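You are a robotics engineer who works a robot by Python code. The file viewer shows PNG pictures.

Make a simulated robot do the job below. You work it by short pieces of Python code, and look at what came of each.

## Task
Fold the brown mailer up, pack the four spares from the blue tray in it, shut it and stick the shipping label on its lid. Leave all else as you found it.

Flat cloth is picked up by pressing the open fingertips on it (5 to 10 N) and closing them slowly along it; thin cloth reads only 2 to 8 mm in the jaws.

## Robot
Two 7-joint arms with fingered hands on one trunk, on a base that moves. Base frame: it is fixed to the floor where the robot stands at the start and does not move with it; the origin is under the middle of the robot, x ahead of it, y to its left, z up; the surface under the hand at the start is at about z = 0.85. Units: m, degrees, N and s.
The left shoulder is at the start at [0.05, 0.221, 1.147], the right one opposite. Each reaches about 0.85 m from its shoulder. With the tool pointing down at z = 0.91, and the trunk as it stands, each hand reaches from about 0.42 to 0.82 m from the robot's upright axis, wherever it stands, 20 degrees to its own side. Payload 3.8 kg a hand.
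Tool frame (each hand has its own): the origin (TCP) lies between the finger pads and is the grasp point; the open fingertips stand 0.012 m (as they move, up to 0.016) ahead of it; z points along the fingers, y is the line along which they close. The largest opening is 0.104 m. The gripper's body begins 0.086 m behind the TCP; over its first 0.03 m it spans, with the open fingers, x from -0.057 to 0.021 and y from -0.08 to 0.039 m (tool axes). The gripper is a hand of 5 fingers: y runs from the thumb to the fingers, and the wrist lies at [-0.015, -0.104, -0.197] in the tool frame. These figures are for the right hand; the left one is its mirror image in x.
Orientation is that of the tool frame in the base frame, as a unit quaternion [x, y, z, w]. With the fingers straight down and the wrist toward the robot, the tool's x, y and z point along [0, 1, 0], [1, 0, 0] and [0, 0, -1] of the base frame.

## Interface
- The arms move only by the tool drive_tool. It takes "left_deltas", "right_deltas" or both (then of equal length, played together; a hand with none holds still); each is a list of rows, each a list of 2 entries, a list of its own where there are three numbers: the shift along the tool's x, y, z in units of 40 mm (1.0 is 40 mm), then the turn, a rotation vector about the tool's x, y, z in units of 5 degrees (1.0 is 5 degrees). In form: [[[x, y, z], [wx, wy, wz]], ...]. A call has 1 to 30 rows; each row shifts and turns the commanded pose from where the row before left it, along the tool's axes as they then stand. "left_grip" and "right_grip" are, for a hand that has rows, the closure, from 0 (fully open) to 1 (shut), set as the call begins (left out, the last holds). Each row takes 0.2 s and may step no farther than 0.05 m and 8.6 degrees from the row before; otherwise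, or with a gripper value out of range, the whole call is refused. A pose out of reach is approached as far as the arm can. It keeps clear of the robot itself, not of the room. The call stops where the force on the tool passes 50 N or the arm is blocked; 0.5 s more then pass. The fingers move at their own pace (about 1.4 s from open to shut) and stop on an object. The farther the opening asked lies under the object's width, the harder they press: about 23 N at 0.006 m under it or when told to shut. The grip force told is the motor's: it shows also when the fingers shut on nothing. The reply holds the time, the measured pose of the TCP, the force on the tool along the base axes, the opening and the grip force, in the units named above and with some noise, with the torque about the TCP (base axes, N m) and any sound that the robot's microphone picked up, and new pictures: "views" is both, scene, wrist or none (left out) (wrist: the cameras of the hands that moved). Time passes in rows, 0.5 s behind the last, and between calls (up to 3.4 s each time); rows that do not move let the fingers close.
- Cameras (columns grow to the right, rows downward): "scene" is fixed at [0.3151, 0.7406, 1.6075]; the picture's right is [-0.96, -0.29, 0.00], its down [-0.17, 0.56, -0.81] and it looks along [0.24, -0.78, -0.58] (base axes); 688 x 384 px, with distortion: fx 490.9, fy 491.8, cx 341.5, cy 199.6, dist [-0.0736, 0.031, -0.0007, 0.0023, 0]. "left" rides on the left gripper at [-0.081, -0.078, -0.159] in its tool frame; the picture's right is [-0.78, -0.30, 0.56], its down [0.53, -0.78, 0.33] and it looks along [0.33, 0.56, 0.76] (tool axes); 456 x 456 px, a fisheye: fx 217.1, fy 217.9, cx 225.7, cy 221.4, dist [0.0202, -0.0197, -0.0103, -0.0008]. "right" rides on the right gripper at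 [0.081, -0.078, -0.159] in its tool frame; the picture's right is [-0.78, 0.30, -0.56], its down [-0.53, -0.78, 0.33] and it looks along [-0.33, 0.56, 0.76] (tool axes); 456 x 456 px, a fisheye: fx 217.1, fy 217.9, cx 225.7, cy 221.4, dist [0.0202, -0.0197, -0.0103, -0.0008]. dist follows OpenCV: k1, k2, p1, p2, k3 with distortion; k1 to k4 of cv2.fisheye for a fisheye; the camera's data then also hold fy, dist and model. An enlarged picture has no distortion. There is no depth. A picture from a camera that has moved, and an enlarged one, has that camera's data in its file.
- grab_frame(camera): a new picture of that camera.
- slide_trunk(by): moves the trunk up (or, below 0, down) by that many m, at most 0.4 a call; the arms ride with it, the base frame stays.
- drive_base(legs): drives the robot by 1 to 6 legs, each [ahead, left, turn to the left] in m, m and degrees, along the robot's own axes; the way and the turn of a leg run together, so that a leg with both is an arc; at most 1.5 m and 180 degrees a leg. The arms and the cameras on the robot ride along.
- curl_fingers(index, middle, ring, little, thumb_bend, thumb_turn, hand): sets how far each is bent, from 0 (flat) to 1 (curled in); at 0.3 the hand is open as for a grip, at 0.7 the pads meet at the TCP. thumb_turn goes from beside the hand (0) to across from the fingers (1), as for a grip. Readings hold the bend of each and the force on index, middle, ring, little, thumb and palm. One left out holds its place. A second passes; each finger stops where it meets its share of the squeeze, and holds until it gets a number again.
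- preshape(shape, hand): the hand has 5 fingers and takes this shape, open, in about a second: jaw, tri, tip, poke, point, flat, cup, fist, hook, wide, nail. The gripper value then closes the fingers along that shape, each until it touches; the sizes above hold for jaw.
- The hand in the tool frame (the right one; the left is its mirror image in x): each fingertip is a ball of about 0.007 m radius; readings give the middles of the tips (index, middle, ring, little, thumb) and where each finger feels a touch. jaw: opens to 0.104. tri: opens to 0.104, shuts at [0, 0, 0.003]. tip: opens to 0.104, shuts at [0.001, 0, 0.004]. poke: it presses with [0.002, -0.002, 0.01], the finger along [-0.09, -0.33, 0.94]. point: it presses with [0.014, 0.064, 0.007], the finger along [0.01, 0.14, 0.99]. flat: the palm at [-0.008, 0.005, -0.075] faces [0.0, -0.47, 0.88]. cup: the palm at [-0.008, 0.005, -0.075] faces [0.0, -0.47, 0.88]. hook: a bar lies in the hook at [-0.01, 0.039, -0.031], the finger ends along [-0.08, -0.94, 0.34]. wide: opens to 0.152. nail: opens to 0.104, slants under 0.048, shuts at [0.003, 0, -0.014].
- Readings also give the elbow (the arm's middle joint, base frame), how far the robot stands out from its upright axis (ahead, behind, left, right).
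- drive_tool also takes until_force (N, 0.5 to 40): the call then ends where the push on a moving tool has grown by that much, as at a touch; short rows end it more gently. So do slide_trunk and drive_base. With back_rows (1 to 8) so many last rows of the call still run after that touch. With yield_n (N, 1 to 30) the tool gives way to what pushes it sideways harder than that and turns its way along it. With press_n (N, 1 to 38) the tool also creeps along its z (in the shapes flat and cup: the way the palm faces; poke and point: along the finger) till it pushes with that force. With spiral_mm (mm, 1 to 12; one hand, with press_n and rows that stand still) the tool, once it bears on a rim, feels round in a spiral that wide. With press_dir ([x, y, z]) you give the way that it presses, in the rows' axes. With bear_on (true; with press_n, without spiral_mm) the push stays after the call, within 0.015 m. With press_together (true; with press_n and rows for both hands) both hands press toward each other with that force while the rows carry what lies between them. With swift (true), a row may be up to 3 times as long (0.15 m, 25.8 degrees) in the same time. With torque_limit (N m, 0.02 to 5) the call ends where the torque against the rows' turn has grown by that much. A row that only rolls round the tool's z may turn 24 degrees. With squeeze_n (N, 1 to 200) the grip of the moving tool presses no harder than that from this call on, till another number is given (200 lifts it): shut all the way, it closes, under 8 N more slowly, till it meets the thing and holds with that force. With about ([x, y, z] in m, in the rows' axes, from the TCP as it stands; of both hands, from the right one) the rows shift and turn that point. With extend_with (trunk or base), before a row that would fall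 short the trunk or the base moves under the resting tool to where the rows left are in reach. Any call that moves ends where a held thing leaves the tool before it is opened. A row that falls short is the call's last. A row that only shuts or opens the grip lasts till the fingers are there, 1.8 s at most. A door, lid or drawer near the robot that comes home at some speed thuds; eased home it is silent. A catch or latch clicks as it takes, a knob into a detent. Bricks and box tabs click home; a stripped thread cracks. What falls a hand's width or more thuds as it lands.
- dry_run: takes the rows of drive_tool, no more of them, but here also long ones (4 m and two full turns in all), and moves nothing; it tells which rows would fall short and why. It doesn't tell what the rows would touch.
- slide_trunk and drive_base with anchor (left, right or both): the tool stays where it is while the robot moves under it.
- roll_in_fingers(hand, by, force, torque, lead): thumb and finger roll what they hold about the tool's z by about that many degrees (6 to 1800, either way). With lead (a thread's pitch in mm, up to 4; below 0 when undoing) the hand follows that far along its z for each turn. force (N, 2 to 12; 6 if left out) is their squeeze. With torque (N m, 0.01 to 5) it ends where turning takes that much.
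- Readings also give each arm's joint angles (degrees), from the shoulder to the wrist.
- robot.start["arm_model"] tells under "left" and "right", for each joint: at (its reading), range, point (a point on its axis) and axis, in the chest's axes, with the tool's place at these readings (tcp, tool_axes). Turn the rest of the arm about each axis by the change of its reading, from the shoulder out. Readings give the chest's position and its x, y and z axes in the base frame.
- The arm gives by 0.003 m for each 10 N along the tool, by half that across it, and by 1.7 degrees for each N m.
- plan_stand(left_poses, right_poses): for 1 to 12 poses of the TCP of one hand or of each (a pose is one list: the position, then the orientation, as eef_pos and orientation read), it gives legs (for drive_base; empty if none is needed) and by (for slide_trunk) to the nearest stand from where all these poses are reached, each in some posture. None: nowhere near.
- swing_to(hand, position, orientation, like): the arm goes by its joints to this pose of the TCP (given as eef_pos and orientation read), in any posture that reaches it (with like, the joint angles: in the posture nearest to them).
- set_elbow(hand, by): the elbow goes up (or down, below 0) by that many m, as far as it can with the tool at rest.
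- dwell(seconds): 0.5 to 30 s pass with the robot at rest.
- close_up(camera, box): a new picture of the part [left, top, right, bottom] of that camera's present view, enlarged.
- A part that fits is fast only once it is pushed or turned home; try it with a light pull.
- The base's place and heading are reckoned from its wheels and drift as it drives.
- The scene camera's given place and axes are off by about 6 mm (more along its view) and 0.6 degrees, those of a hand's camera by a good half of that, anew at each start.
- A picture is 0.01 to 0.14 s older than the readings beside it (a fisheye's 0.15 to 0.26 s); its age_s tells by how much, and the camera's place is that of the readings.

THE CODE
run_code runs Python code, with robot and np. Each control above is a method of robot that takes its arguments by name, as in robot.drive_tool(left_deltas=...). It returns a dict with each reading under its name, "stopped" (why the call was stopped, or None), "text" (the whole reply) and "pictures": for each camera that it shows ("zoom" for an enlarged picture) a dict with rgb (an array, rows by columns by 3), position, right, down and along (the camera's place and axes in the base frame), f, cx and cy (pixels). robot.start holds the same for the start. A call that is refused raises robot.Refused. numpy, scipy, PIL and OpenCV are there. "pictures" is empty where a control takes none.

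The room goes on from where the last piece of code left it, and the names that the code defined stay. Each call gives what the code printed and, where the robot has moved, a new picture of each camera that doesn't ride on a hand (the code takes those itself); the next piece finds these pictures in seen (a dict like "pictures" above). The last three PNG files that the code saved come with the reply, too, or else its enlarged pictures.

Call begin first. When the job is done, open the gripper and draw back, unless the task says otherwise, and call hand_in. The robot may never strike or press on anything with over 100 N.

Request:
begin()

```text
The code runs in /workdir/runs/start0.
time_s: 0.0
left_eef_pos: [0.4772, 0.4429, 1.0161]
left_orientation: [0.708, 0.707, 0.001, 0.0]
left_force: [0.1, -0.3, 0.0]
left_wrist_torque: [-0.02, 0.0, 0.01]
left_grip_width: 0.1035
left_grip_force: 0.0
left_shape: jaw
left_bend: [0.3, 0.3, 0.3, 0.3, 0.3, 0.97]
left_finger forces: [0.1, 0.0, 0.0, 0.0, 0.0, 0.0]
left_fingertips: [[-0.0056, 0.0581, 0.0024], [0.0118, 0.059, 0.0038], [0.0286, 0.06, 0.0005], [0.0426, 0.0572, -0.0194], [-0.0005, -0.0595, 0.0022]]
left_joint angles: [18.3, 63.1, 19.3, 110.1, 64.2, -89.2, 9.5]
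left_elbow: [0.1005, 0.4859, 1.0311]
right_eef_pos: [0.4136, -0.2717, 1.1134]
right_orientation: [0.707, 0.707, 0.0, 0.0]
right_force: [-0.7, -0.4, -0.1]
right_wrist_torque: [-0.04, 0.0, -0.02]
right_grip_width: 0.1036
right_grip_force: 0.0
right_shape: jaw
right_bend: [0.3, 0.3, 0.3, 0.3, 0.3, 0.97]
right_finger forces: [0.0, 0.0, 0.0, 0.0, 0.1, 0.0]
right_fingertips: [[0.0058, 0.0581, 0.0023], [-0.0106, 0.0588, 0.0046], [-0.0278, 0.0588, 0.0003], [-0.0432, 0.0566, -0.0189], [0.0003, -0.0588, 0.0022]]
right_joint angles: [63.6, 71.3, -18.4, 130.9, -102.9, 102.3, -134.5]
right_elbow: [0.1507, -0.4971, 1.1146]
trunk travel left (down, up): [-0.225, 0.231]
robot x, y, heading: [-0.0008, -0.0016, -0.2]
stands out: [0.553, 0.316, 0.555, 0.572]
chest position: [0.011, -0.0003, 1.1521]
chest axes: [[0.99, 0.0, -0.141], [0.0, 1.0, 0.0], [0.141, 0.0, 0.99]]
at 0 s; pictures: scene
```

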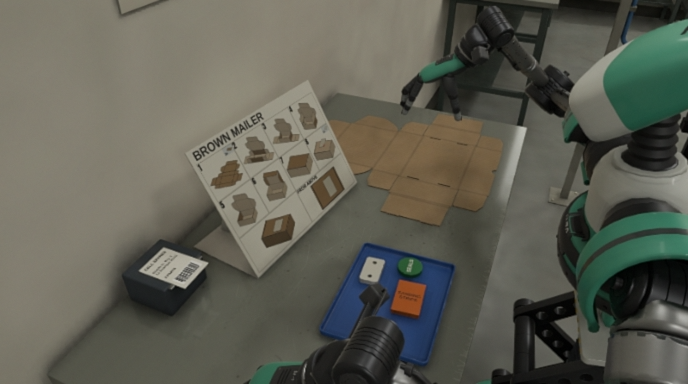

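```python
from PIL import Image
import cv2, os
def save(p,name,scale=1):
    im=Image.fromarray(p['rgb'])
    if scale!=1: im=im.resize((int(im.width*scale),int(im.height*scale)),Image.LANCZOS)
    im.save(name)
r=robot.close_up(camera='scene',box=[180,70,370,280]); save(r['pictures']['zoom'],'a.png')
print(r['text']); print({k:v for k,v in r['pictures']['zoom'].items() if k!='rgb'}, r['pictures']['zoom']['rgb'].shape)
r=robot.close_up(camera='scene',box=[320,90,530,240]); save(r['pictures']['zoom'],'b.png')
r=robot.close_up(camera='scene',box=[300,220,480,370]); save(r['pictures']['zoom'],'c.png')
print({k:v for k,v in robot.start.items() if k not in('pictures','text')})
```

```text
1.80 times; it has an f, cx and cy of its own
{'position': array([0.3151, 0.7406, 1.6075]), 'right': array([-0.9555, -0.2949,  0.    ]), 'down': array([-0.1715,  0.5556, -0.8136]), 'along': array([ 0.2399, -0.7774, -0.5815]), 'f': 884.0, 'cx': 465.7, 'cy': 235.9, 'age_s': 0.113} (382, 688, 3)
{'stopped': None, 'time_s': 0.0, 'left_eef_pos': [0.4772, 0.4429, 1.0161], 'left_orientation': [0.708, 0.707, 0.001, 0.0], 'left_force': [0.1, -0.3, 0.0], 'left_wrist_torque': [-0.02, 0.0, 0.01], 'left_grip_width': 0.1035, 'left_grip_force': 0.0, 'left_shape': 'jaw', 'left_bend': [0.3, 0.3, 0.3, 0.3, 0.3, 0.97], 'left_finger forces': [0.1, 0.0, 0.0, 0.0, 0.0, 0.0], 'left_fingertips': [[-0.0056, 0.0581, 0.0024], [0.0118, 0.059, 0.0038], [0.0286, 0.06, 0.0005], [0.0426, 0.0572, -0.0194], [-0.0005, -0.0595, 0.0022]], 'left_joint angles': [18.3, 63.1, 19.3, 110.1, 64.2, -89.2, 9.5], 'left_elbow': [0.1005, 0.4859, 1.0311], 'right_eef_pos': [0.4136, -0.2717, 1.1134], 'right_orientation': [0.707, 0.707, 0.0, 0.0], 'right_force': [-0.7, -0.4, -0.1], 'right_wrist_torque': [-0.04, 0.0, -0.02], 'right_grip_width':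 0.1036, 'right_grip_force': 0.0, 'right_shape': 'jaw', 'right_bend': [0.3, 0.3, 0.3, 0.3, 0.3, 0.97], 'right_finger forces': [0.0, 0.0, 0.0, 0.0, 0.1, 0.0], 'right_fingertips': [[0.0058, 0.0581, 0.0023], [-0.0106, 0.0588, 0.0046], [-0.0278, 0.0588, 0.0003], [-0.0432, 0.0566, -0.0189], [0.0003, -0.0588, 0.0022]], 'right_joint angles': [63.6, 71.3, -18.4, 130.9, -102.9, 102.3, -134.5], 'right_elbow': [0.1507, -0.4971, 1.1146], 'trunk travel left (down, up)': [-0.225, 0.231], 'robot x, y, heading': [-0.0008, -0.0016, -0.2], 'stands out': [0.553, 0.316, 0.555, 0.572], 'chest position': [0.011, -0.0003, 1.1521], 'chest axes': [[0.99, 0.0, -0.141], [0.0, 1.0, 0.0], [0.141, 0.0, 0.99]], 'arm_model': {'left': {'at': [18.34, 63.06, 19.25, 110.08, 64.18, -89.21, 9.55], 'range': [[-66.0, 170.0], [-23.0, 147.0], [-147.0, 147.0], [2.0, 144.0], [-164.0, 164.0], [-115.0, 115.0], [-172.0, 172.0]], 'point': [[0.0397, 0.152, 0.0002], [0.0397, 0.2211, 0.0002], [0.0522, 0.2992, -0.0374], [0.1052, 0.4858, -0.1083], [0.1913, 0.4947, -0.0421], [0.3487, 0.4577, 0.1116], [0.3877, 0.4577, 0.0728]], 'axis': [[0.0, -1.0, 0.0], [0.9491, 0.0, 0.3148], [-0.1426, -0.8915, 0.4299], [0.578, -0.4276, -0.695], [-0.7057, 0.1658, -0.6889], [-0.1172, -0.9862, -0.1173], [-0.7084, 0.0002, 0.7058]], 'slides': [False, False, False, False, False, False, False], 'tcp': [0.4799, 0.4427, -0.069], 'tool_axes': [[0.0001, 1.0, -0.0002], [0.99, -0.0001, 0.141], [0.141, -0.0002, -0.99]]}, 'right': {'at': [63.65, 71.26, -18.37, 130.87, -102.89, 102.33, -134.55], 'range': [[-66.0, 170.0], [-23.0, 147.0], [-147.0, 147.0], [2.0, 144.0], [-164.0, 164.0], [-115.0, 115.0], [-172.0, 172.0]], 'point': [[0.0397, -0.1521, 0.0002], [0.0397, -0.2211, 0.0002], [0.065, -0.3041, -0.0123], [0.1442, -0.4947, -0.0202], [0.1988, -0.4408, 0.0573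], [0.273, -0.2856, 0.1992], [0.3119, -0.2856, 0.1604]], 'axis': [[0.0, -1.0, 0.0], [-0.4438, 0.0, -0.8961], [0.2879, -0.947, -0.1426], [-0.6655, -0.3049, 0.6813], [0.3324, 0.6962, 0.6363], [-0.503, 0.7015, -0.5049], [0.7085, 0.0001, -0.7057]], 'slides': [False, False, False, False, False, False, False], 'tcp': [0.4042, -0.2705, 0.0187], 'tool_axes': [[-0.0001, 1.0, 0.0001], [0.99, 0.0, 0.1411], [0.1411, 0.0001, -0.99]]}}}
at 0 s; pictures: a.png, b.png, c.png
```

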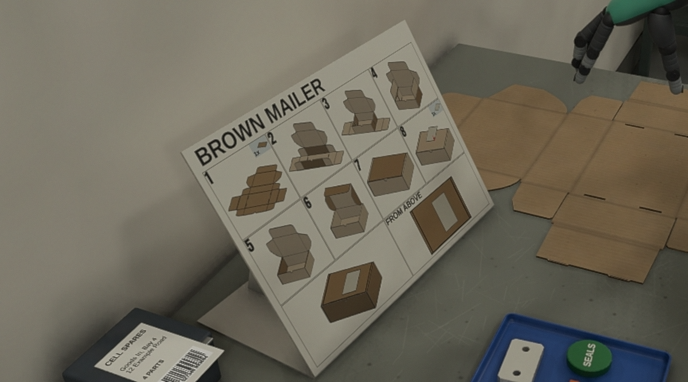

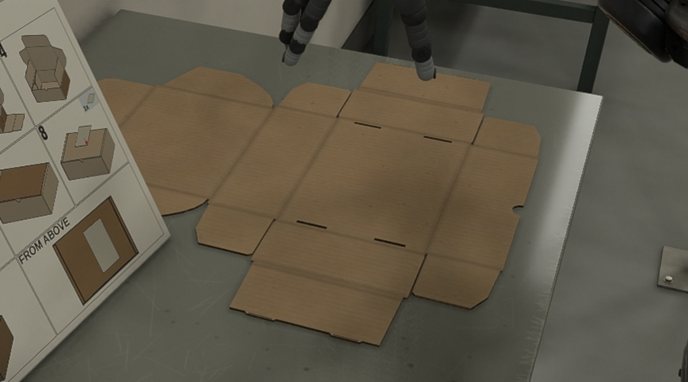

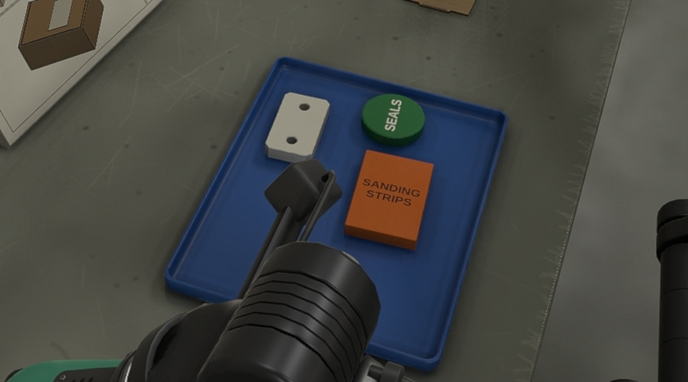

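```python
r=robot.close_up(camera='scene',box=[200,130,290,200]); save(r['pictures']['zoom'],'a.png'); print(r['text'])
r=robot.close_up(camera='scene',box=[255,95,345,165]); save(r['pictures']['zoom'],'b.png')
a=robot.grab_frame(camera='left');b=robot.grab_frame(camera='right')
print({k:v for k,v in a['pictures']['left'].items() if k!='rgb'})
Image.fromarray(np.hstack([a['pictures']['left']['rgb'],b['pictures']['right']['rgb']])).resize((1824,912),Image.LANCZOS).save('c.png')
```

```text
5.42 times; it has an f, cx and cy of its own
{'position': array([0.3973, 0.3621, 1.1757]), 'right': array([-0.298 , -0.7759, -0.556 ]), 'down': array([-0.7768,  0.5357, -0.3312]), 'along': array([ 0.5548,  0.3332, -0.7624]), 'f': 217.1, 'cx': 225.7, 'cy': 221.4, 'fy': 217.9, 'dist': array([ 0.0202, -0.0197, -0.0103, -0.0008]), 'model': 'fisheye', 'age_s': 0.19}
at 0 s; pictures: a.png, b.png, c.png
```

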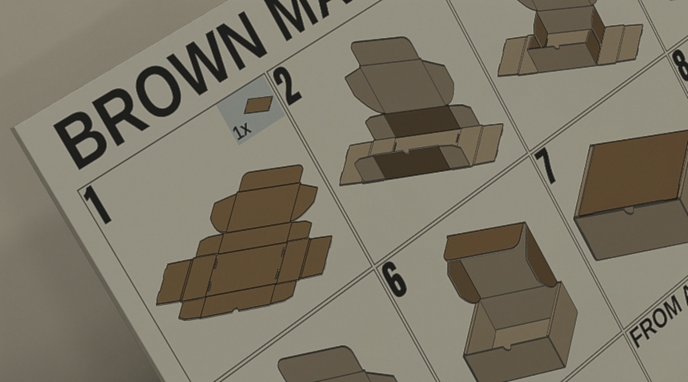

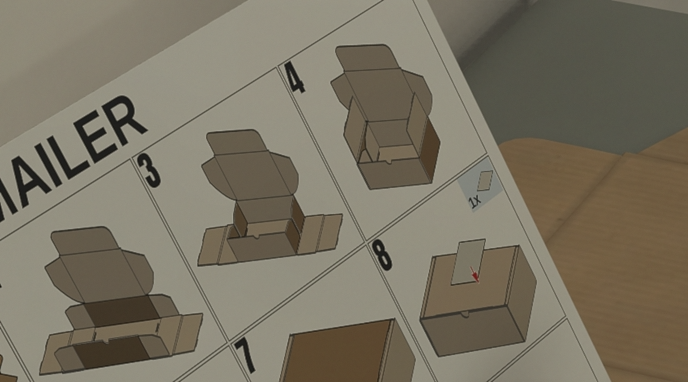

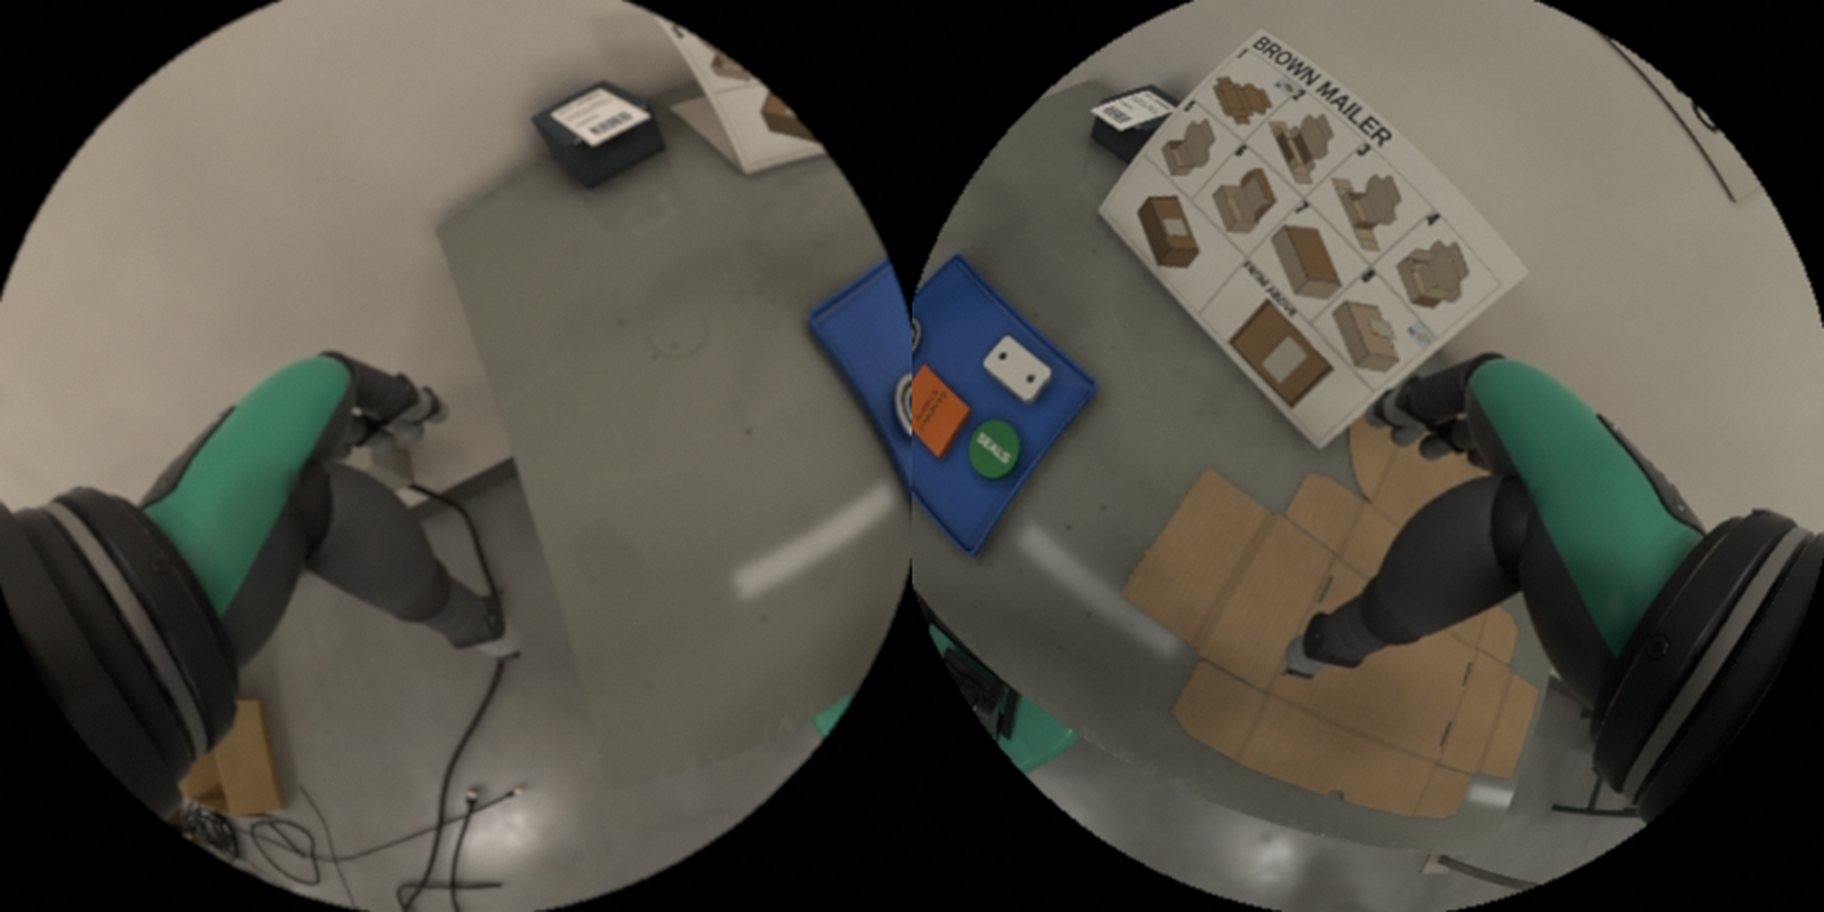

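```python
from scipy.spatial.transform import Rotation as Rot
from PIL import ImageDraw
np.set_printoptions(precision=4,suppress=True,linewidth=160)
def camR(p):
    M=np.array([p['right'],p['down'],p['along']],float)
    u,s,vt=np.linalg.svd(M); return u@vt
def proj(p,P):
    P=np.asarray(P,float); sh=P.shape[:-1]
    X=(P.reshape(-1,3)-p['position'])@camR(p).T
    f=p['f'];fy=p.get('fy',f);d=p.get('dist');m=p.get('model')
    if m=='fisheye':
        r=np.hypot(X[:,0],X[:,1])+1e-12; th=np.arctan2(r,X[:,2])
        td=th*(1+d[0]*th**2+d[1]*th**4+d[2]*th**6+d[3]*th**8)
        x=X[:,0]/r*td;y=X[:,1]/r*td
        x[th>1.25]=1e3
    else:
        x=X[:,0]/X[:,2];y=X[:,1]/X[:,2]
        if d is not None:
            r2=x*x+y*y;k=1+d[0]*r2+d[1]*r2**2+d[4]*r2**3
            x,y=x*k+2*d[2]*x*y+d[3]*(r2+2*x*x), y*k+d[2]*(r2+2*y*y)+2*d[3]*x*y
        x[X[:,2]<=0]=1e3
    return np.stack([x*f+p['cx'],y*fy+p['cy']],-1).reshape(sh+(2,))
def ray(p,uv):
    f=p['f'];fy=p.get('fy',f);d=p.get('dist');m=p.get('model')
    x=(uv[0]-p['cx'])/f;y=(uv[1]-p['cy'])/fy
    if m=='fisheye':
        td=np.hypot(x,y)+1e-12;th=td
        for i in range(30): th=td/(1+d[0]*th**2+d[1]*th**4+d[2]*th**6+d[3]*th**8)
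        v=np.array([x/td*np.sin(th),y/td*np.sin(th),np.cos(th)])
    else:
        if d is not None:
            x0,y0=x,y
            for i in range(20):
                r2=x*x+y*y;k=1+d[0]*r2+d[1]*r2**2+d[4]*r2**3
                x,y=(x0-(2*d[2]*x*y+d[3]*(r2+2*x*x)))/k,(y0-(d[2]*(r2+2*y*y)+2*d[3]*x*y))/k
        v=np.array([x,y,1.]);v/=np.linalg.norm(v)
    return camR(p).T@v
def onz(p,uv,z):
    v=ray(p,uv);return p['position']+v*(z-p['position'][2])/v[2]
def tri(obs):
    A=np.zeros((3,3));b=np.zeros(3)
    for p,uv in obs:
        v=ray(p,uv);M=np.eye(3)-np.outer(v,v);A+=M;b+=M@p['position']
    X=np.linalg.solve(A,b)
    return X,[round(float(np.linalg.norm(np.cross(X-p['position'],ray(p,uv)))),4) for p,uv in obs]
def ortho(p,xr,yr,z,res=0.0007,grid=0.05):
    # picture: up = +x, left = +y
    xs=np.arange(xr[1],xr[0],-res);ys=np.arange(yr[1],yr[0],-res)
    X,Y=np.meshgrid(xs,ys,indexing='ij')
    uv=proj(p,np.stack([X,Y,np.full_like(X,z)],-1)).astype(np.float32)
    im=cv2.remap(p['rgb'],uv[...,0],uv[...,1],cv2.INTER_CUBIC)
    im=Image.fromarray(im)
    if grid:
        d=ImageDraw.Draw(im)
        for x in np.arange(np.ceil(xr[0]/grid)*grid,xr[1],grid):
            v=(xr[1]-x)/res; d.text((2,v-5),'%.2f'%x,fill=(255,255,0))
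            for y in np.arange(np.ceil(yr[0]/grid)*grid,yr[1],grid):
                u=(yr[1]-y)/res; d.line([u-3,v,u+3,v],fill=(0,255,255));d.line([u,v-3,u,v+3],fill=(0,255,255))
        for y in np.arange(np.ceil(yr[0]/grid)*grid,yr[1],grid):
            d.text(((yr[1]-y)/res-12,2),'%.2f'%y,fill=(255,255,0))
    return im
S0=robot.grab_frame(camera='scene')['pictures']['scene']
R0=b['pictures']['right'];L0=a['pictures']['left']
ortho(S0,(0.2,0.95),(-0.6,0.6),0.85,0.001).save('a.png')
ortho(R0,(0.2,0.95),(-0.6,0.6),0.85,0.001).save('b.png')
r=robot.close_up(camera='right',box=[90,10,310,230]); save(r['pictures']['zoom'],'c.png',2); print(r['text'])
```

```text
0.75 times; it has an f, cx and cy of its own
at 0 s; pictures: a.png, b.png, c.png
```

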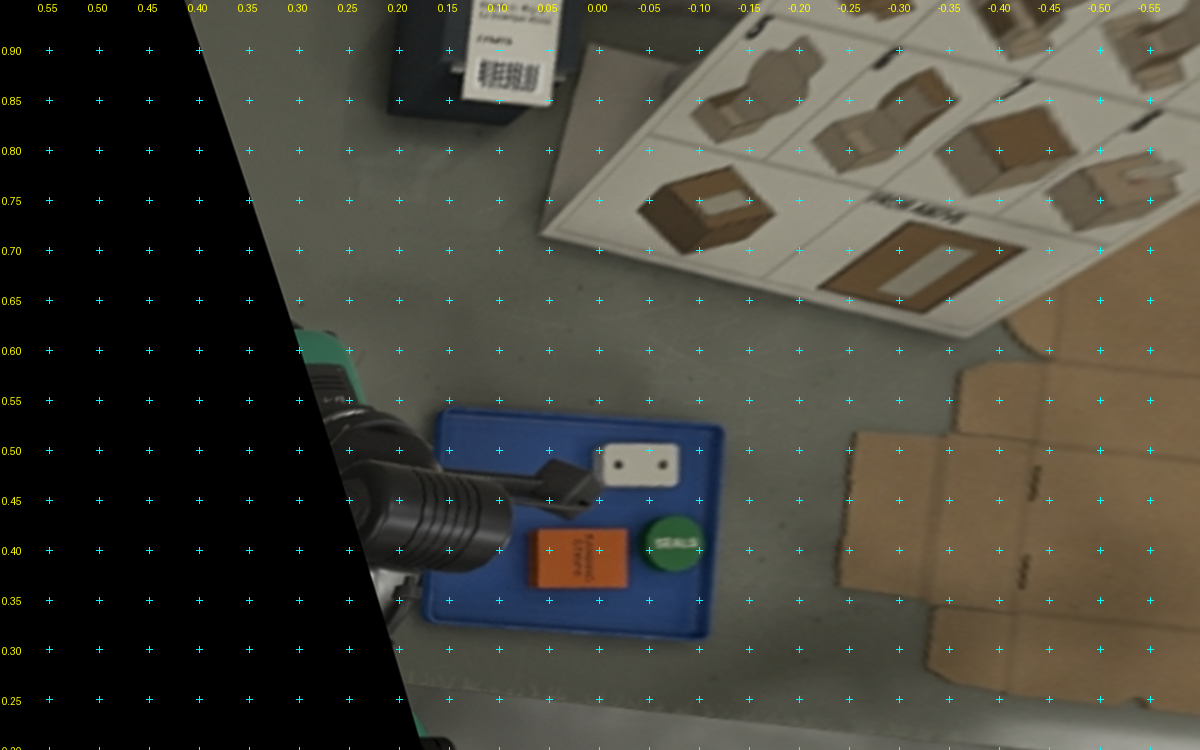

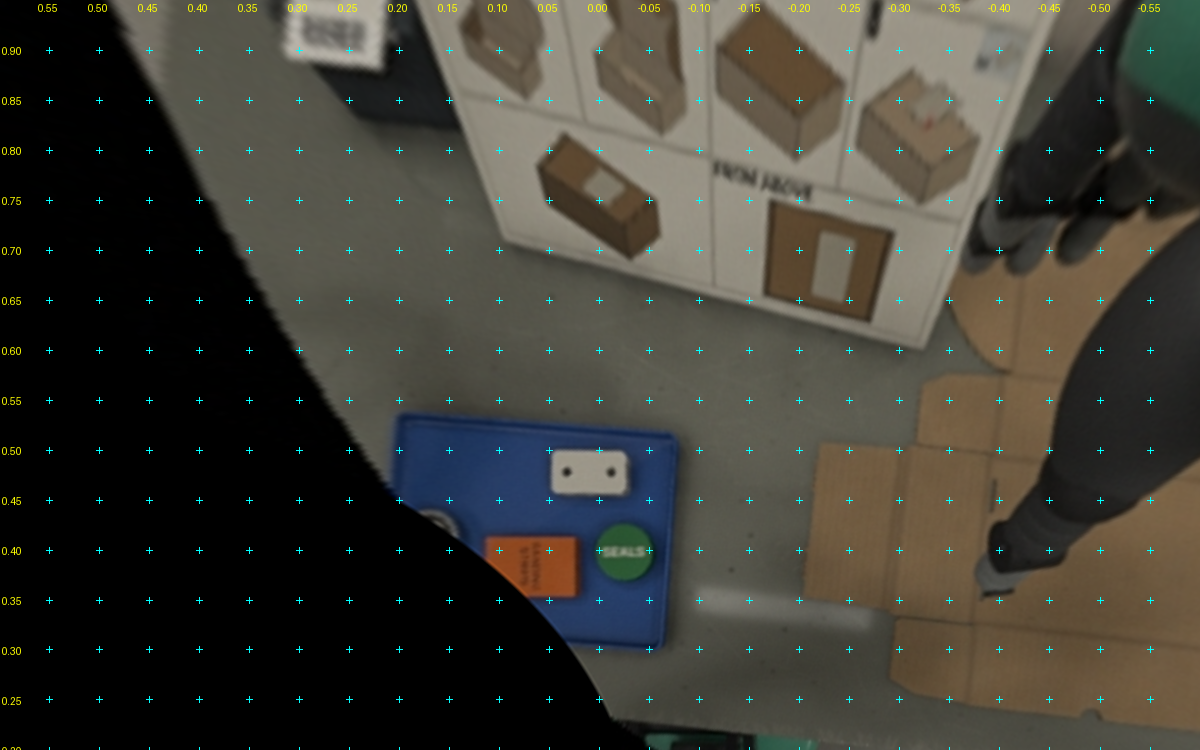

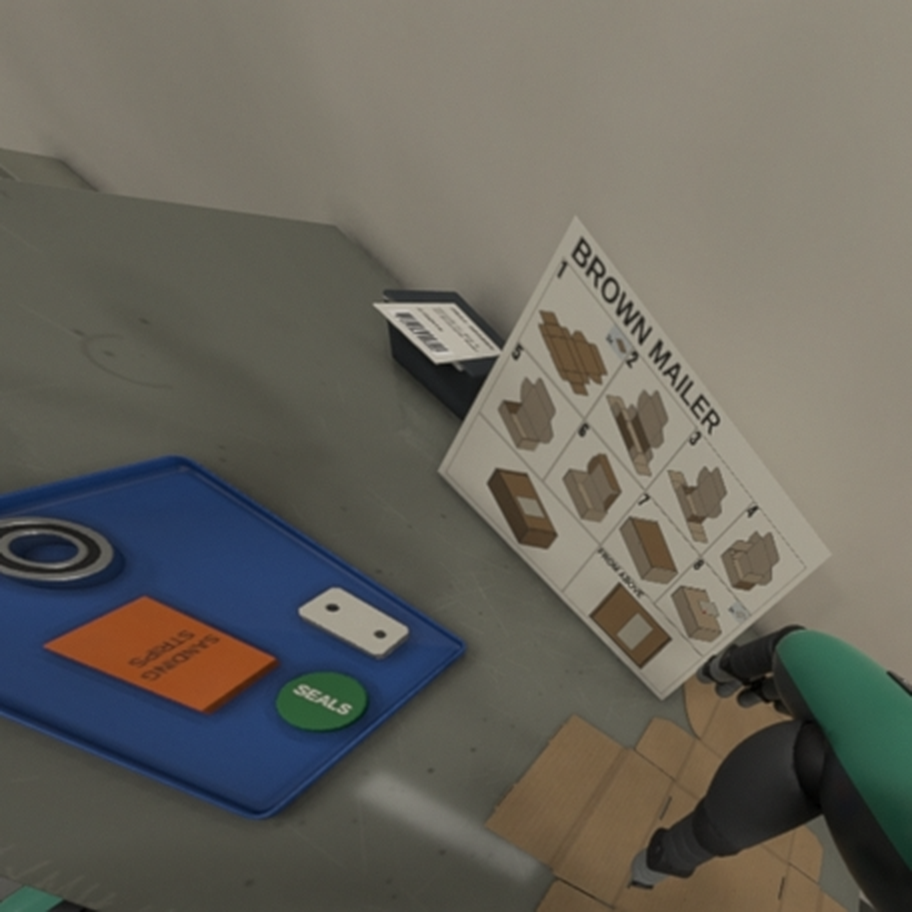

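```python
def ptri(lst):
    return tri([(p,proj(p,np.array(P))) for p,P in lst])
for A,B in [((0.518,-0.257),(0.506,-0.221)),((0.365,-0.239),(0.352,-0.205)),((0.25,-0.541),(0.237,-0.492)),((0.343,-0.415),(0.327,-0.374)),((0.715,0.06),(0.71,0.097)),((0.612,-0.367),(0.601,-0.326))]:
    print(ptri([(S0,A+(0.85,)),(R0,B+(0.85,))]))
r=robot.close_up(camera='right',box=[150,30,240,120]); z1=r['pictures']['zoom']['rgb'];print(r['text'])
r=robot.close_up(camera='right',box=[200,70,290,160]); z2=r['pictures']['zoom']['rgb']
r=robot.close_up(camera='right',box=[130,70,210,150]); z3=r['pictures']['zoom']['rgb']
r=robot.close_up(camera='right',box=[155,130,245,220]); z4=r['pictures']['zoom']['rgb']
Image.fromarray(np.vstack([np.hstack([z1,z2]),np.hstack([z3,z4])])).resize((1400,1400),Image.LANCZOS).save('a.png')
```

```text
(array([ 0.5039, -0.2201,  0.8747]), [0.0073, 0.0073])
(array([ 0.3571, -0.2039,  0.877 ]), [0.0061, 0.0061])
(array([ 0.252 , -0.453 ,  0.9031]), [0.0026, 0.0026])
(array([ 0.3347, -0.3565,  0.8889]), [0.0069, 0.0069])
(array([0.6976, 0.0833, 0.8718]), [0.0053, 0.0053])
(array([ 0.5934, -0.3201,  0.8767]), [0.0079, 0.0079])
2.62 times; it has an f, cx and cy of its own
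at 0 s; pictures: a.png
```

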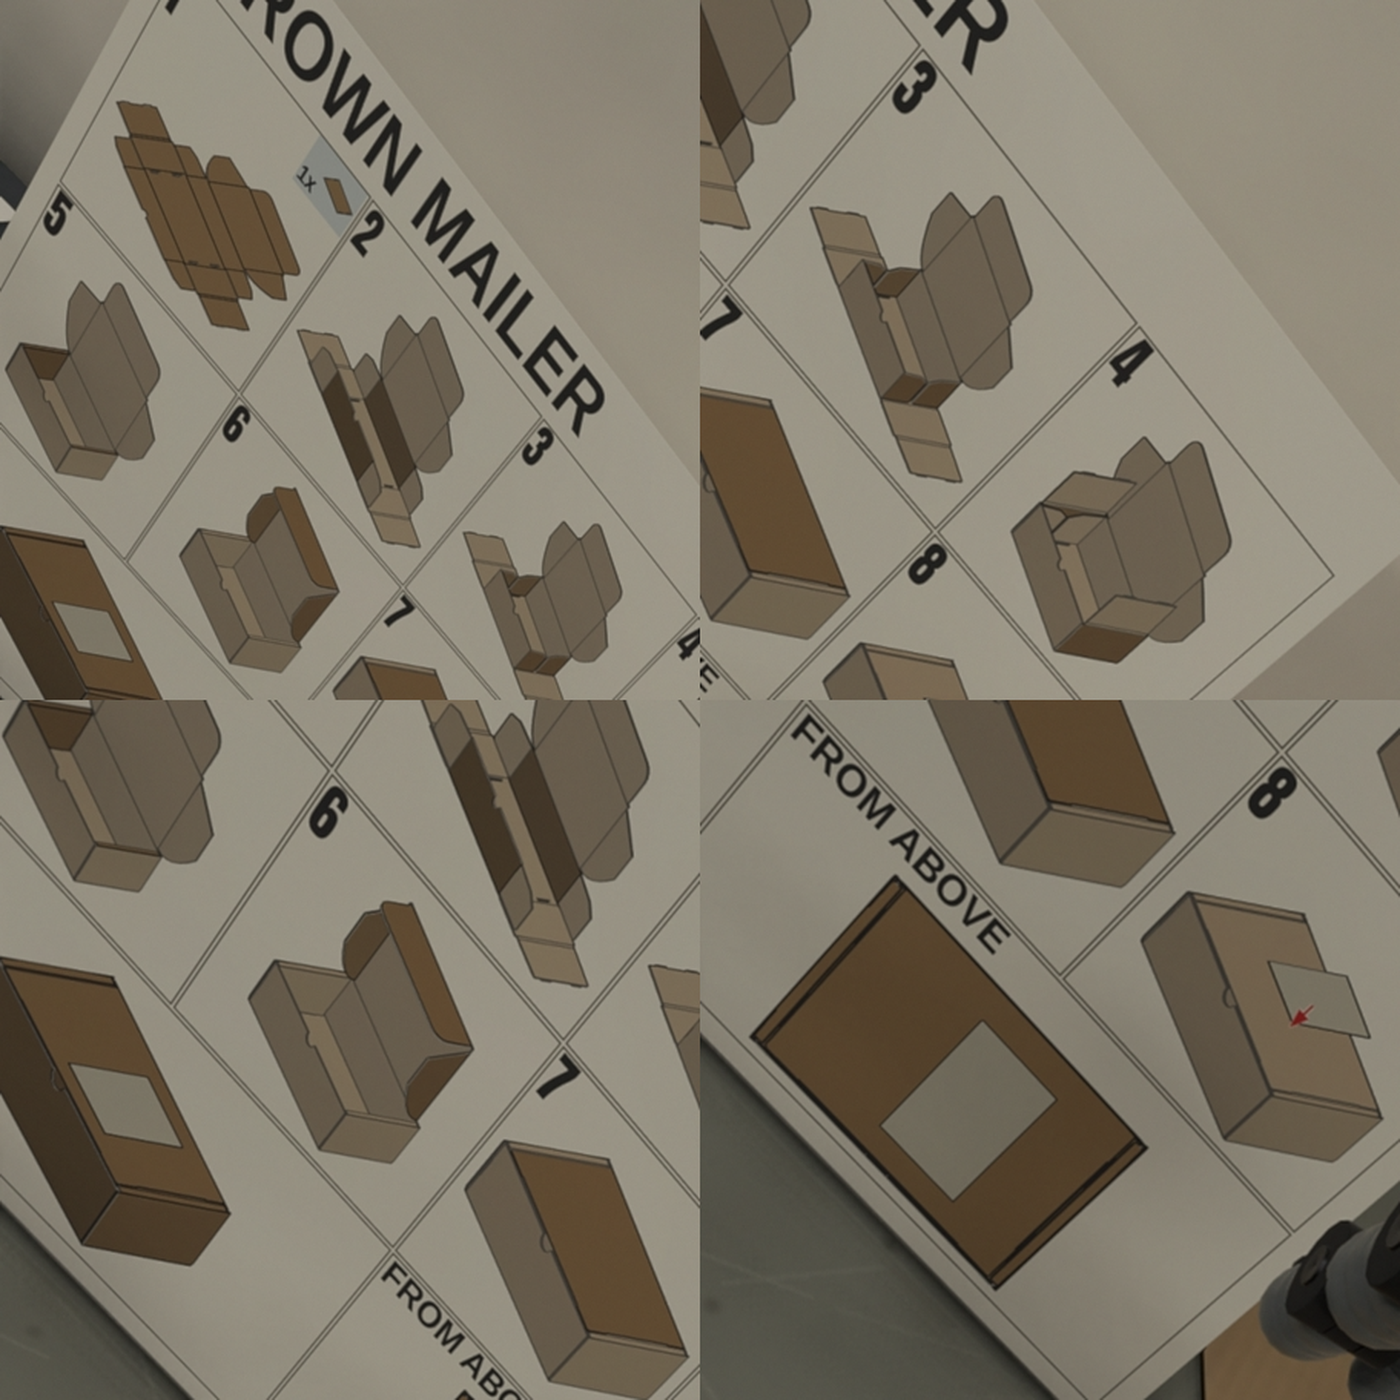

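```python
Z1=robot.close_up(camera='scene',box=[320,90,530,240])['pictures']['zoom']
ortho(Z1,(0.15,0.9),(-0.95,-0.1),0.877,0.0007).save('a.png')
ZC=robot.close_up(camera='scene',box=[170,70,370,285])['pictures']['zoom']
save(ZC,'b.png',2)
ZR=robot.close_up(camera='right',box=[110,25,290,205])['pictures']['zoom']
save(ZR,'c.png',2)
```

```text
at 0 s; pictures: a.png, b.png, c.png
```

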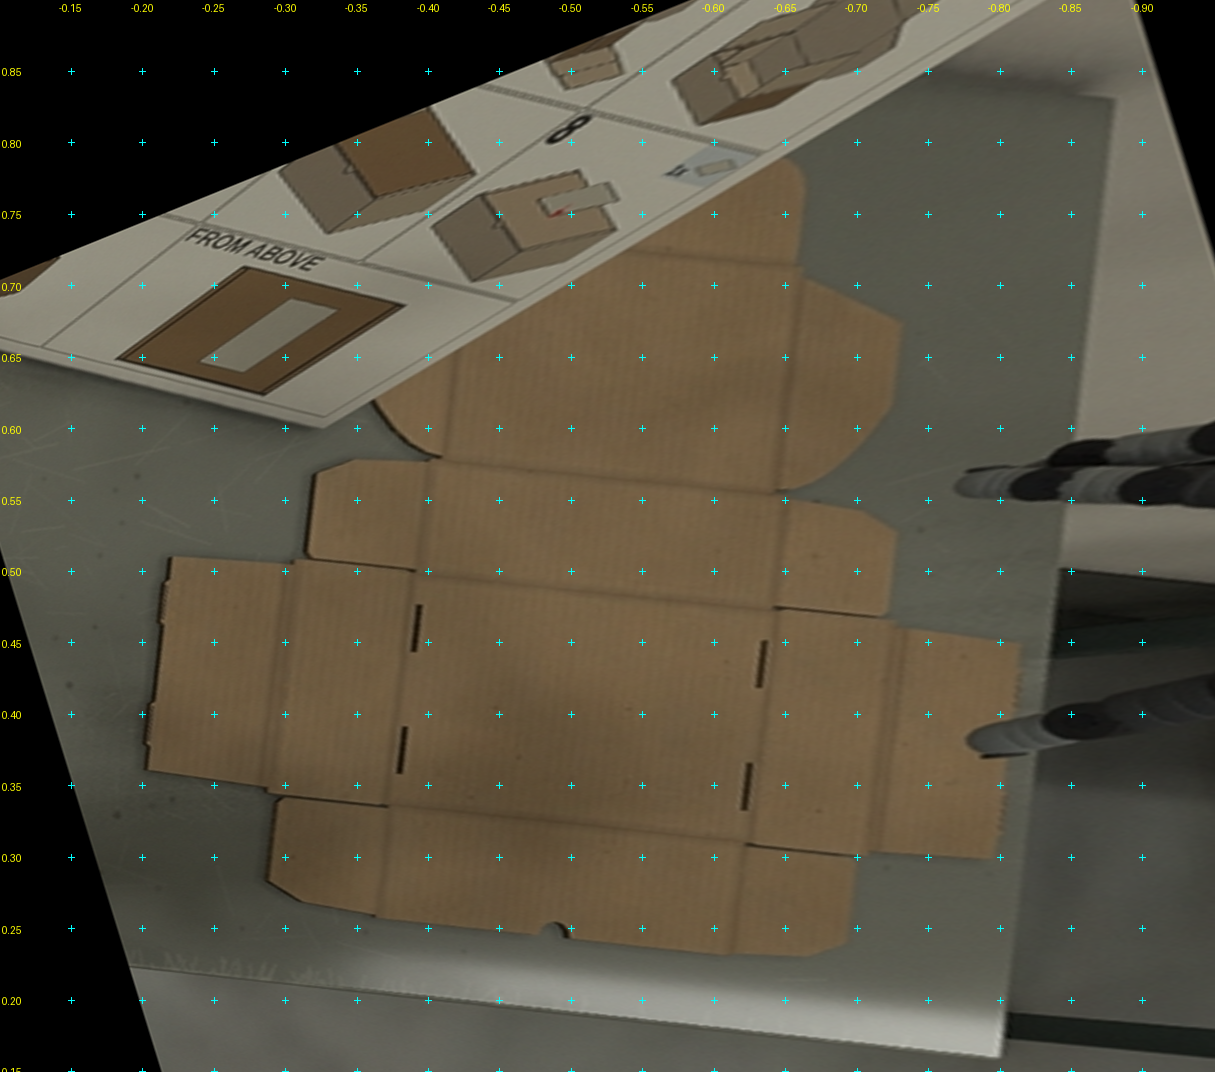

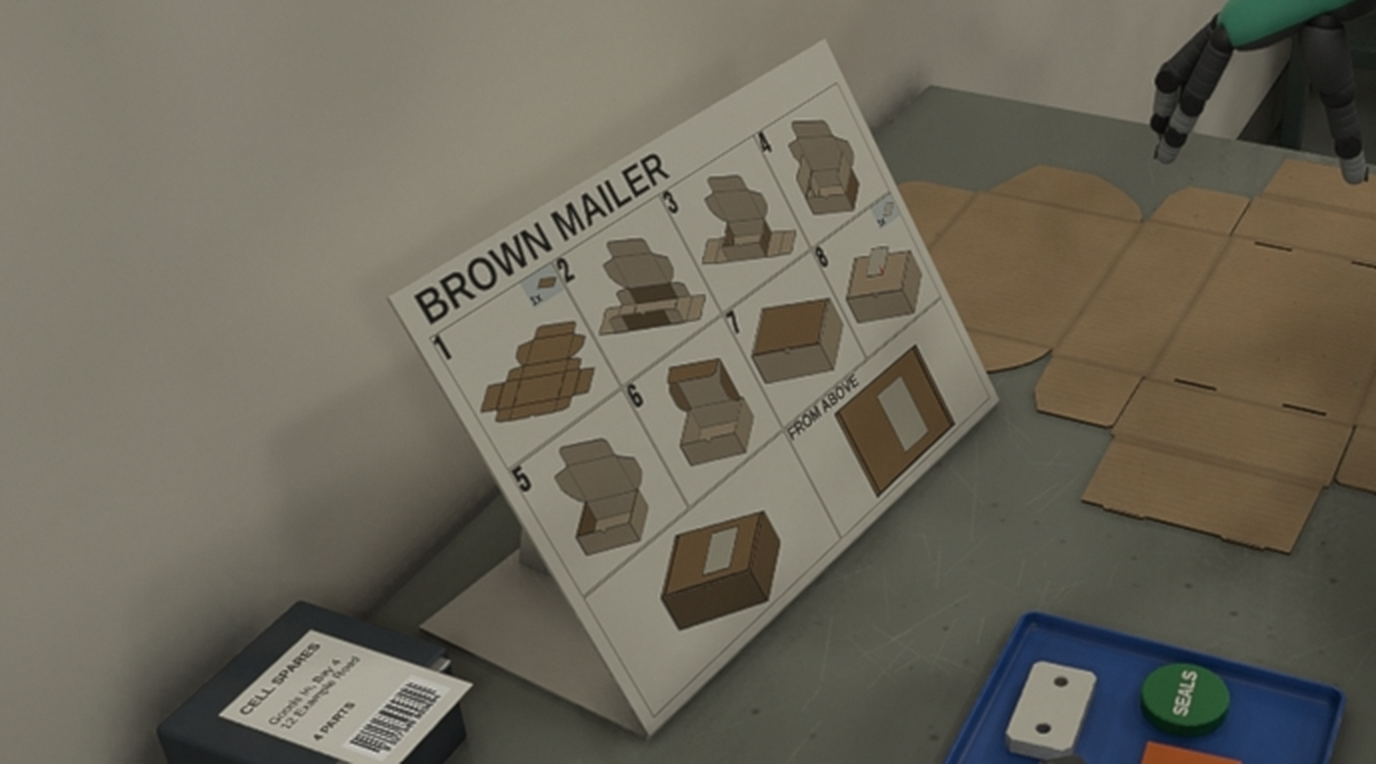

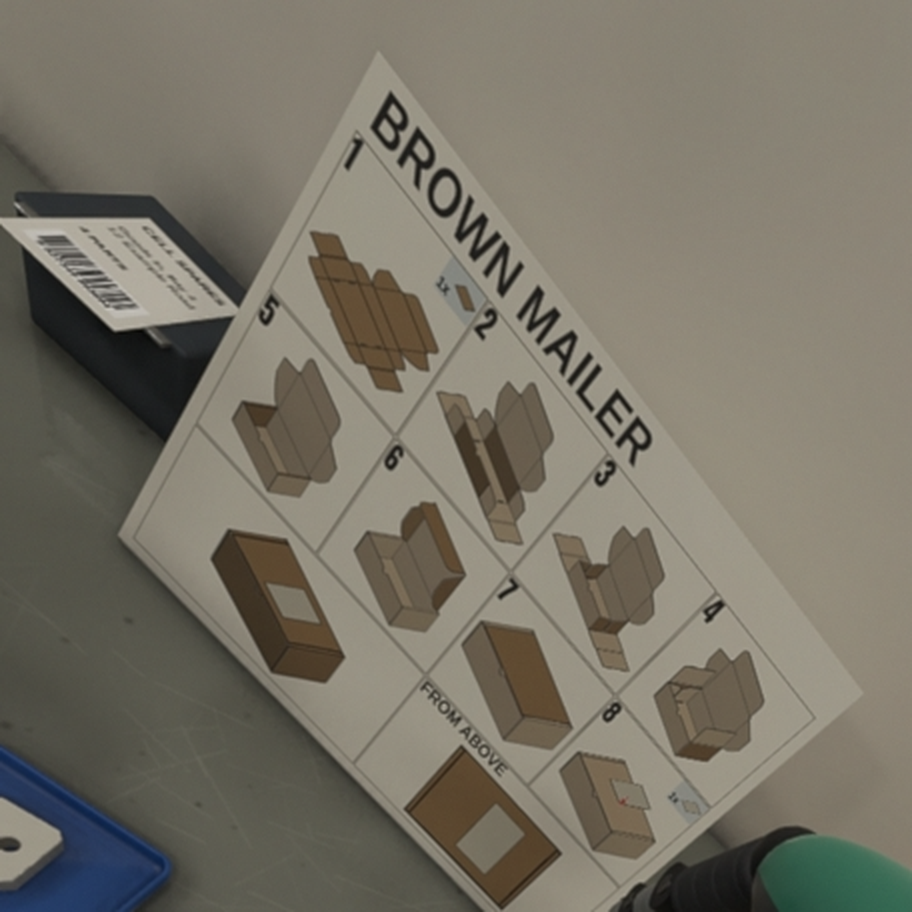

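```python
cs={'TL':((388,298),(379,50)),'TR':((826,39),(863,692)),'BL':((648,737),(119,536))}
C={}
for k,(u,v) in cs.items():
    C[k],e=tri([(ZC,(np.array(u)+.5)/2-.5),(ZR,(np.array(v)+.5)/2-.5)]);print(k,C[k],e)
print(np.linalg.norm(C['TR']-C['TL']),np.linalg.norm(C['BL']-C['TL']),C['BL']+C['TR']-C['TL'])
src=np.float32([(388,298),(826,39),(998,400),(648,737)])/2
W,H=1260,950
Hm=cv2.getPerspectiveTransform(src,np.float32([(0,0),(W,0),(W,H),(0,H)]))
Image.fromarray(cv2.warpPerspective(ZC['rgb'],Hm,(W,H),flags=cv2.INTER_CUBIC)).save('a.png')
ZZ=robot.close_up(camera='right',box=[155,130,245,220])['pictures']['zoom']
o=C['TL'];ex=(C['TR']-o);ey=(C['BL']-o)
U,V=np.meshgrid(np.linspace(0.45,1.05,900),np.linspace(0.55,1.05,560))
uv=proj(ZZ,o+U[...,None]*ex+V[...,None]*ey).astype(np.float32)
Image.fromarray(cv2.remap(ZZ['rgb'],uv[...,0],uv[...,1],cv2.INTER_CUBIC)).save('b.png')
```

```text
TL [0.8472 0.0468 1.1266] [0.0042, 0.0042]
TR [ 0.7435 -0.3624  1.1276] [0.0072, 0.0072]
BL [0.7001 0.0823 0.8688] [0.0055, 0.0055]
0.42216236786381944 0.2989543840381863 [ 0.5964 -0.327   0.8698]
at 0 s; pictures: a.png, b.png
```

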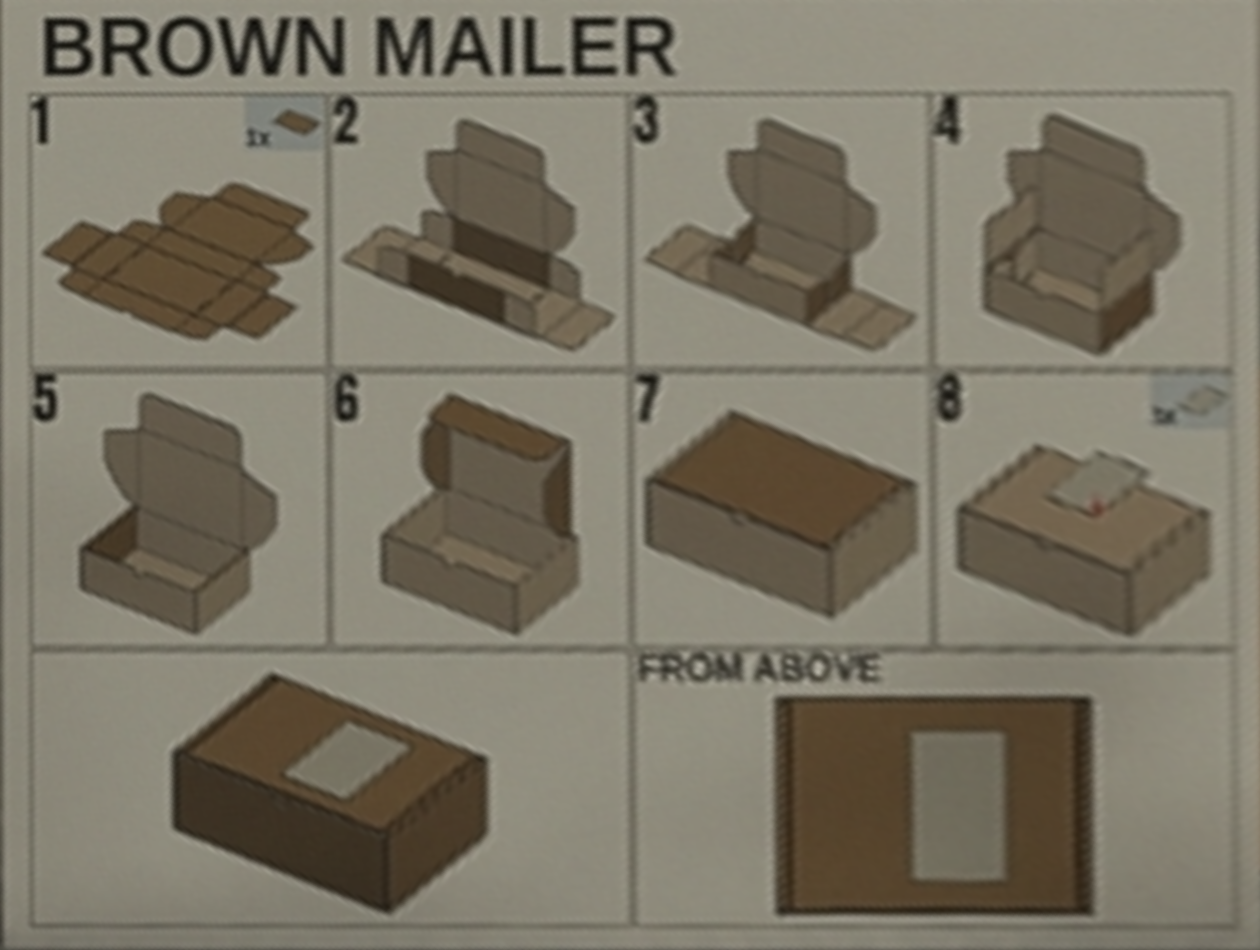

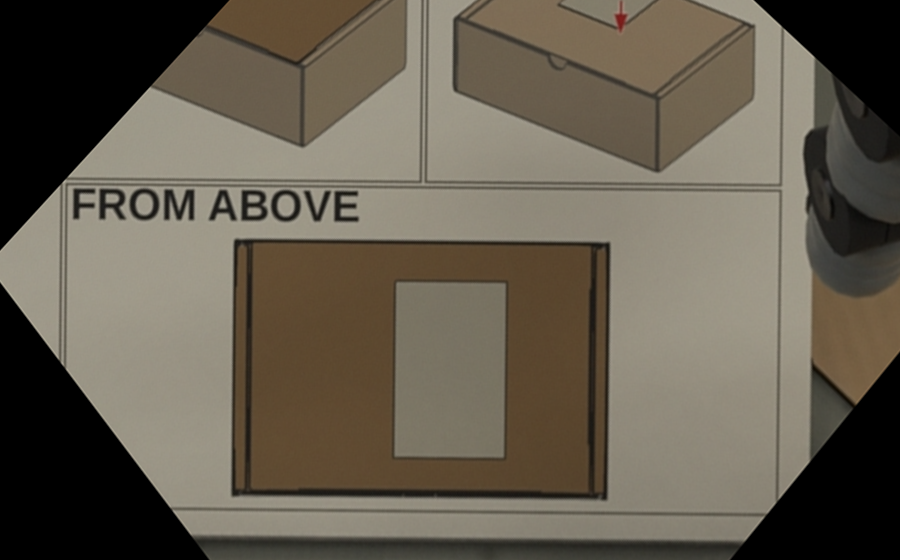

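```python
ST=dict(robot.start)
def upd(r):
    for k,v in r.items():
        if k not in('pictures','text'): ST[k]=v
    return r
def pose(h): return np.array(ST[h+'_eef_pos'],float),Rot.from_quat(ST[h+'_orientation'])
AM=robot.start['arm_model']
def chest(): return np.array(ST['chest position']),np.array(ST['chest axes']).T
def fkc(h,q):
    m=AM[h];R=np.eye(3);t=np.zeros(3);pts=[];axs=[]
    for i in range(7):
        a=np.array(m['axis'][i]);a/=np.linalg.norm(a);p=np.array(m['point'][i])
        pts.append(R@p+t);axs.append(R@a)
        Ri=Rot.from_rotvec(a*np.radians(q[i]-m['at'][i])).as_matrix()
        t=R@(p-Ri@p)+t;R=R@Ri
    return R@np.array(m['tcp'])+t,R@np.array(m['tool_axes']).T,np.array(pts),np.array(axs)
def fk(h,q,ch=None):
    c,Rc=ch or chest();p,R,pts,axs=fkc(h,q)
    return c+Rc@p,Rc@R,c+pts@Rc.T,axs@Rc.T
def ik(h,P,Rt,q0,ch=None,n=80,marg=3):
    Rt=Rt.as_matrix() if isinstance(Rt,Rot) else Rt
    rg=np.array(AM[h]['range']);q=np.array(q0,float)
    for it in range(n):
        p,R,pts,axs=fk(h,q,ch)
        e=np.r_[P-p,0.25*Rot.from_matrix(Rt@R.T).as_rotvec()]
        if np.linalg.norm(e)<5e-4:break
        J=np.vstack([np.cross(axs,p-pts).T,0.25*axs.T])
        act=np.ones(7)
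        for k in range(3):
            Jw=J*act;dq=np.degrees(Jw.T@np.linalg.solve(Jw@Jw.T+4e-4*np.eye(6),e))
            bad=((q>=rg[:,1]-marg)&(dq>0))|((q<=rg[:,0]+marg)&(dq<0))
            if not bad.any():break
            act[bad]=0
        s=np.abs(dq).max()
        if s>15:dq*=15/s
        q=np.clip(q+dq,rg[:,0]+marg,rg[:,1]-marg)
    return q,np.linalg.norm(e)
for h in('left','right'):
    p,R,pts,axs=fk(h,ST[h+'_joint angles']);print(h,p,pose(h)[0]);print(pts); print('in tool',(pts[4:]-p)@R, axs[6]@R)
print([m for m in dir(robot) if not m.startswith('_')])
```

```text
left [0.4763 0.4425 1.0164] [0.4772 0.4429 1.0161]
[[0.0503 0.1517 1.1467]
 [0.0503 0.2208 1.1467]
 [0.0574 0.2989 1.1078]
 [0.0998 0.4856 1.0302]
 [0.1943 0.4945 1.0836]
 [0.3718 0.4574 1.2136]
 [0.4049 0.4574 1.1697]]
in tool [[ 0.0518 -0.282  -0.0673]
 [ 0.015  -0.1044 -0.1973]
 [ 0.015  -0.0713 -0.1534]] [-0.     -0.6018 -0.7986]
right [ 0.4137 -0.2708  1.1132] [ 0.4136 -0.2717  1.1134]
[[ 0.0503 -0.1524  1.1467]
 [ 0.0503 -0.2214  1.1467]
 [ 0.0736 -0.3044  1.1308]
 [ 0.1507 -0.4951  1.1118]
 [ 0.2158 -0.4411  1.1807]
 [ 0.3094 -0.2858  1.3105]
 [ 0.3424 -0.2858  1.2665]]
in tool [[-0.1704 -0.1979 -0.0674]
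 [-0.0151 -0.1044 -0.1972]
 [-0.0151 -0.0714 -0.1533]] [-0.      0.6018  0.7986]
['Refused', 'start']
at 0 s; pictures: none, as the robot has not moved
```

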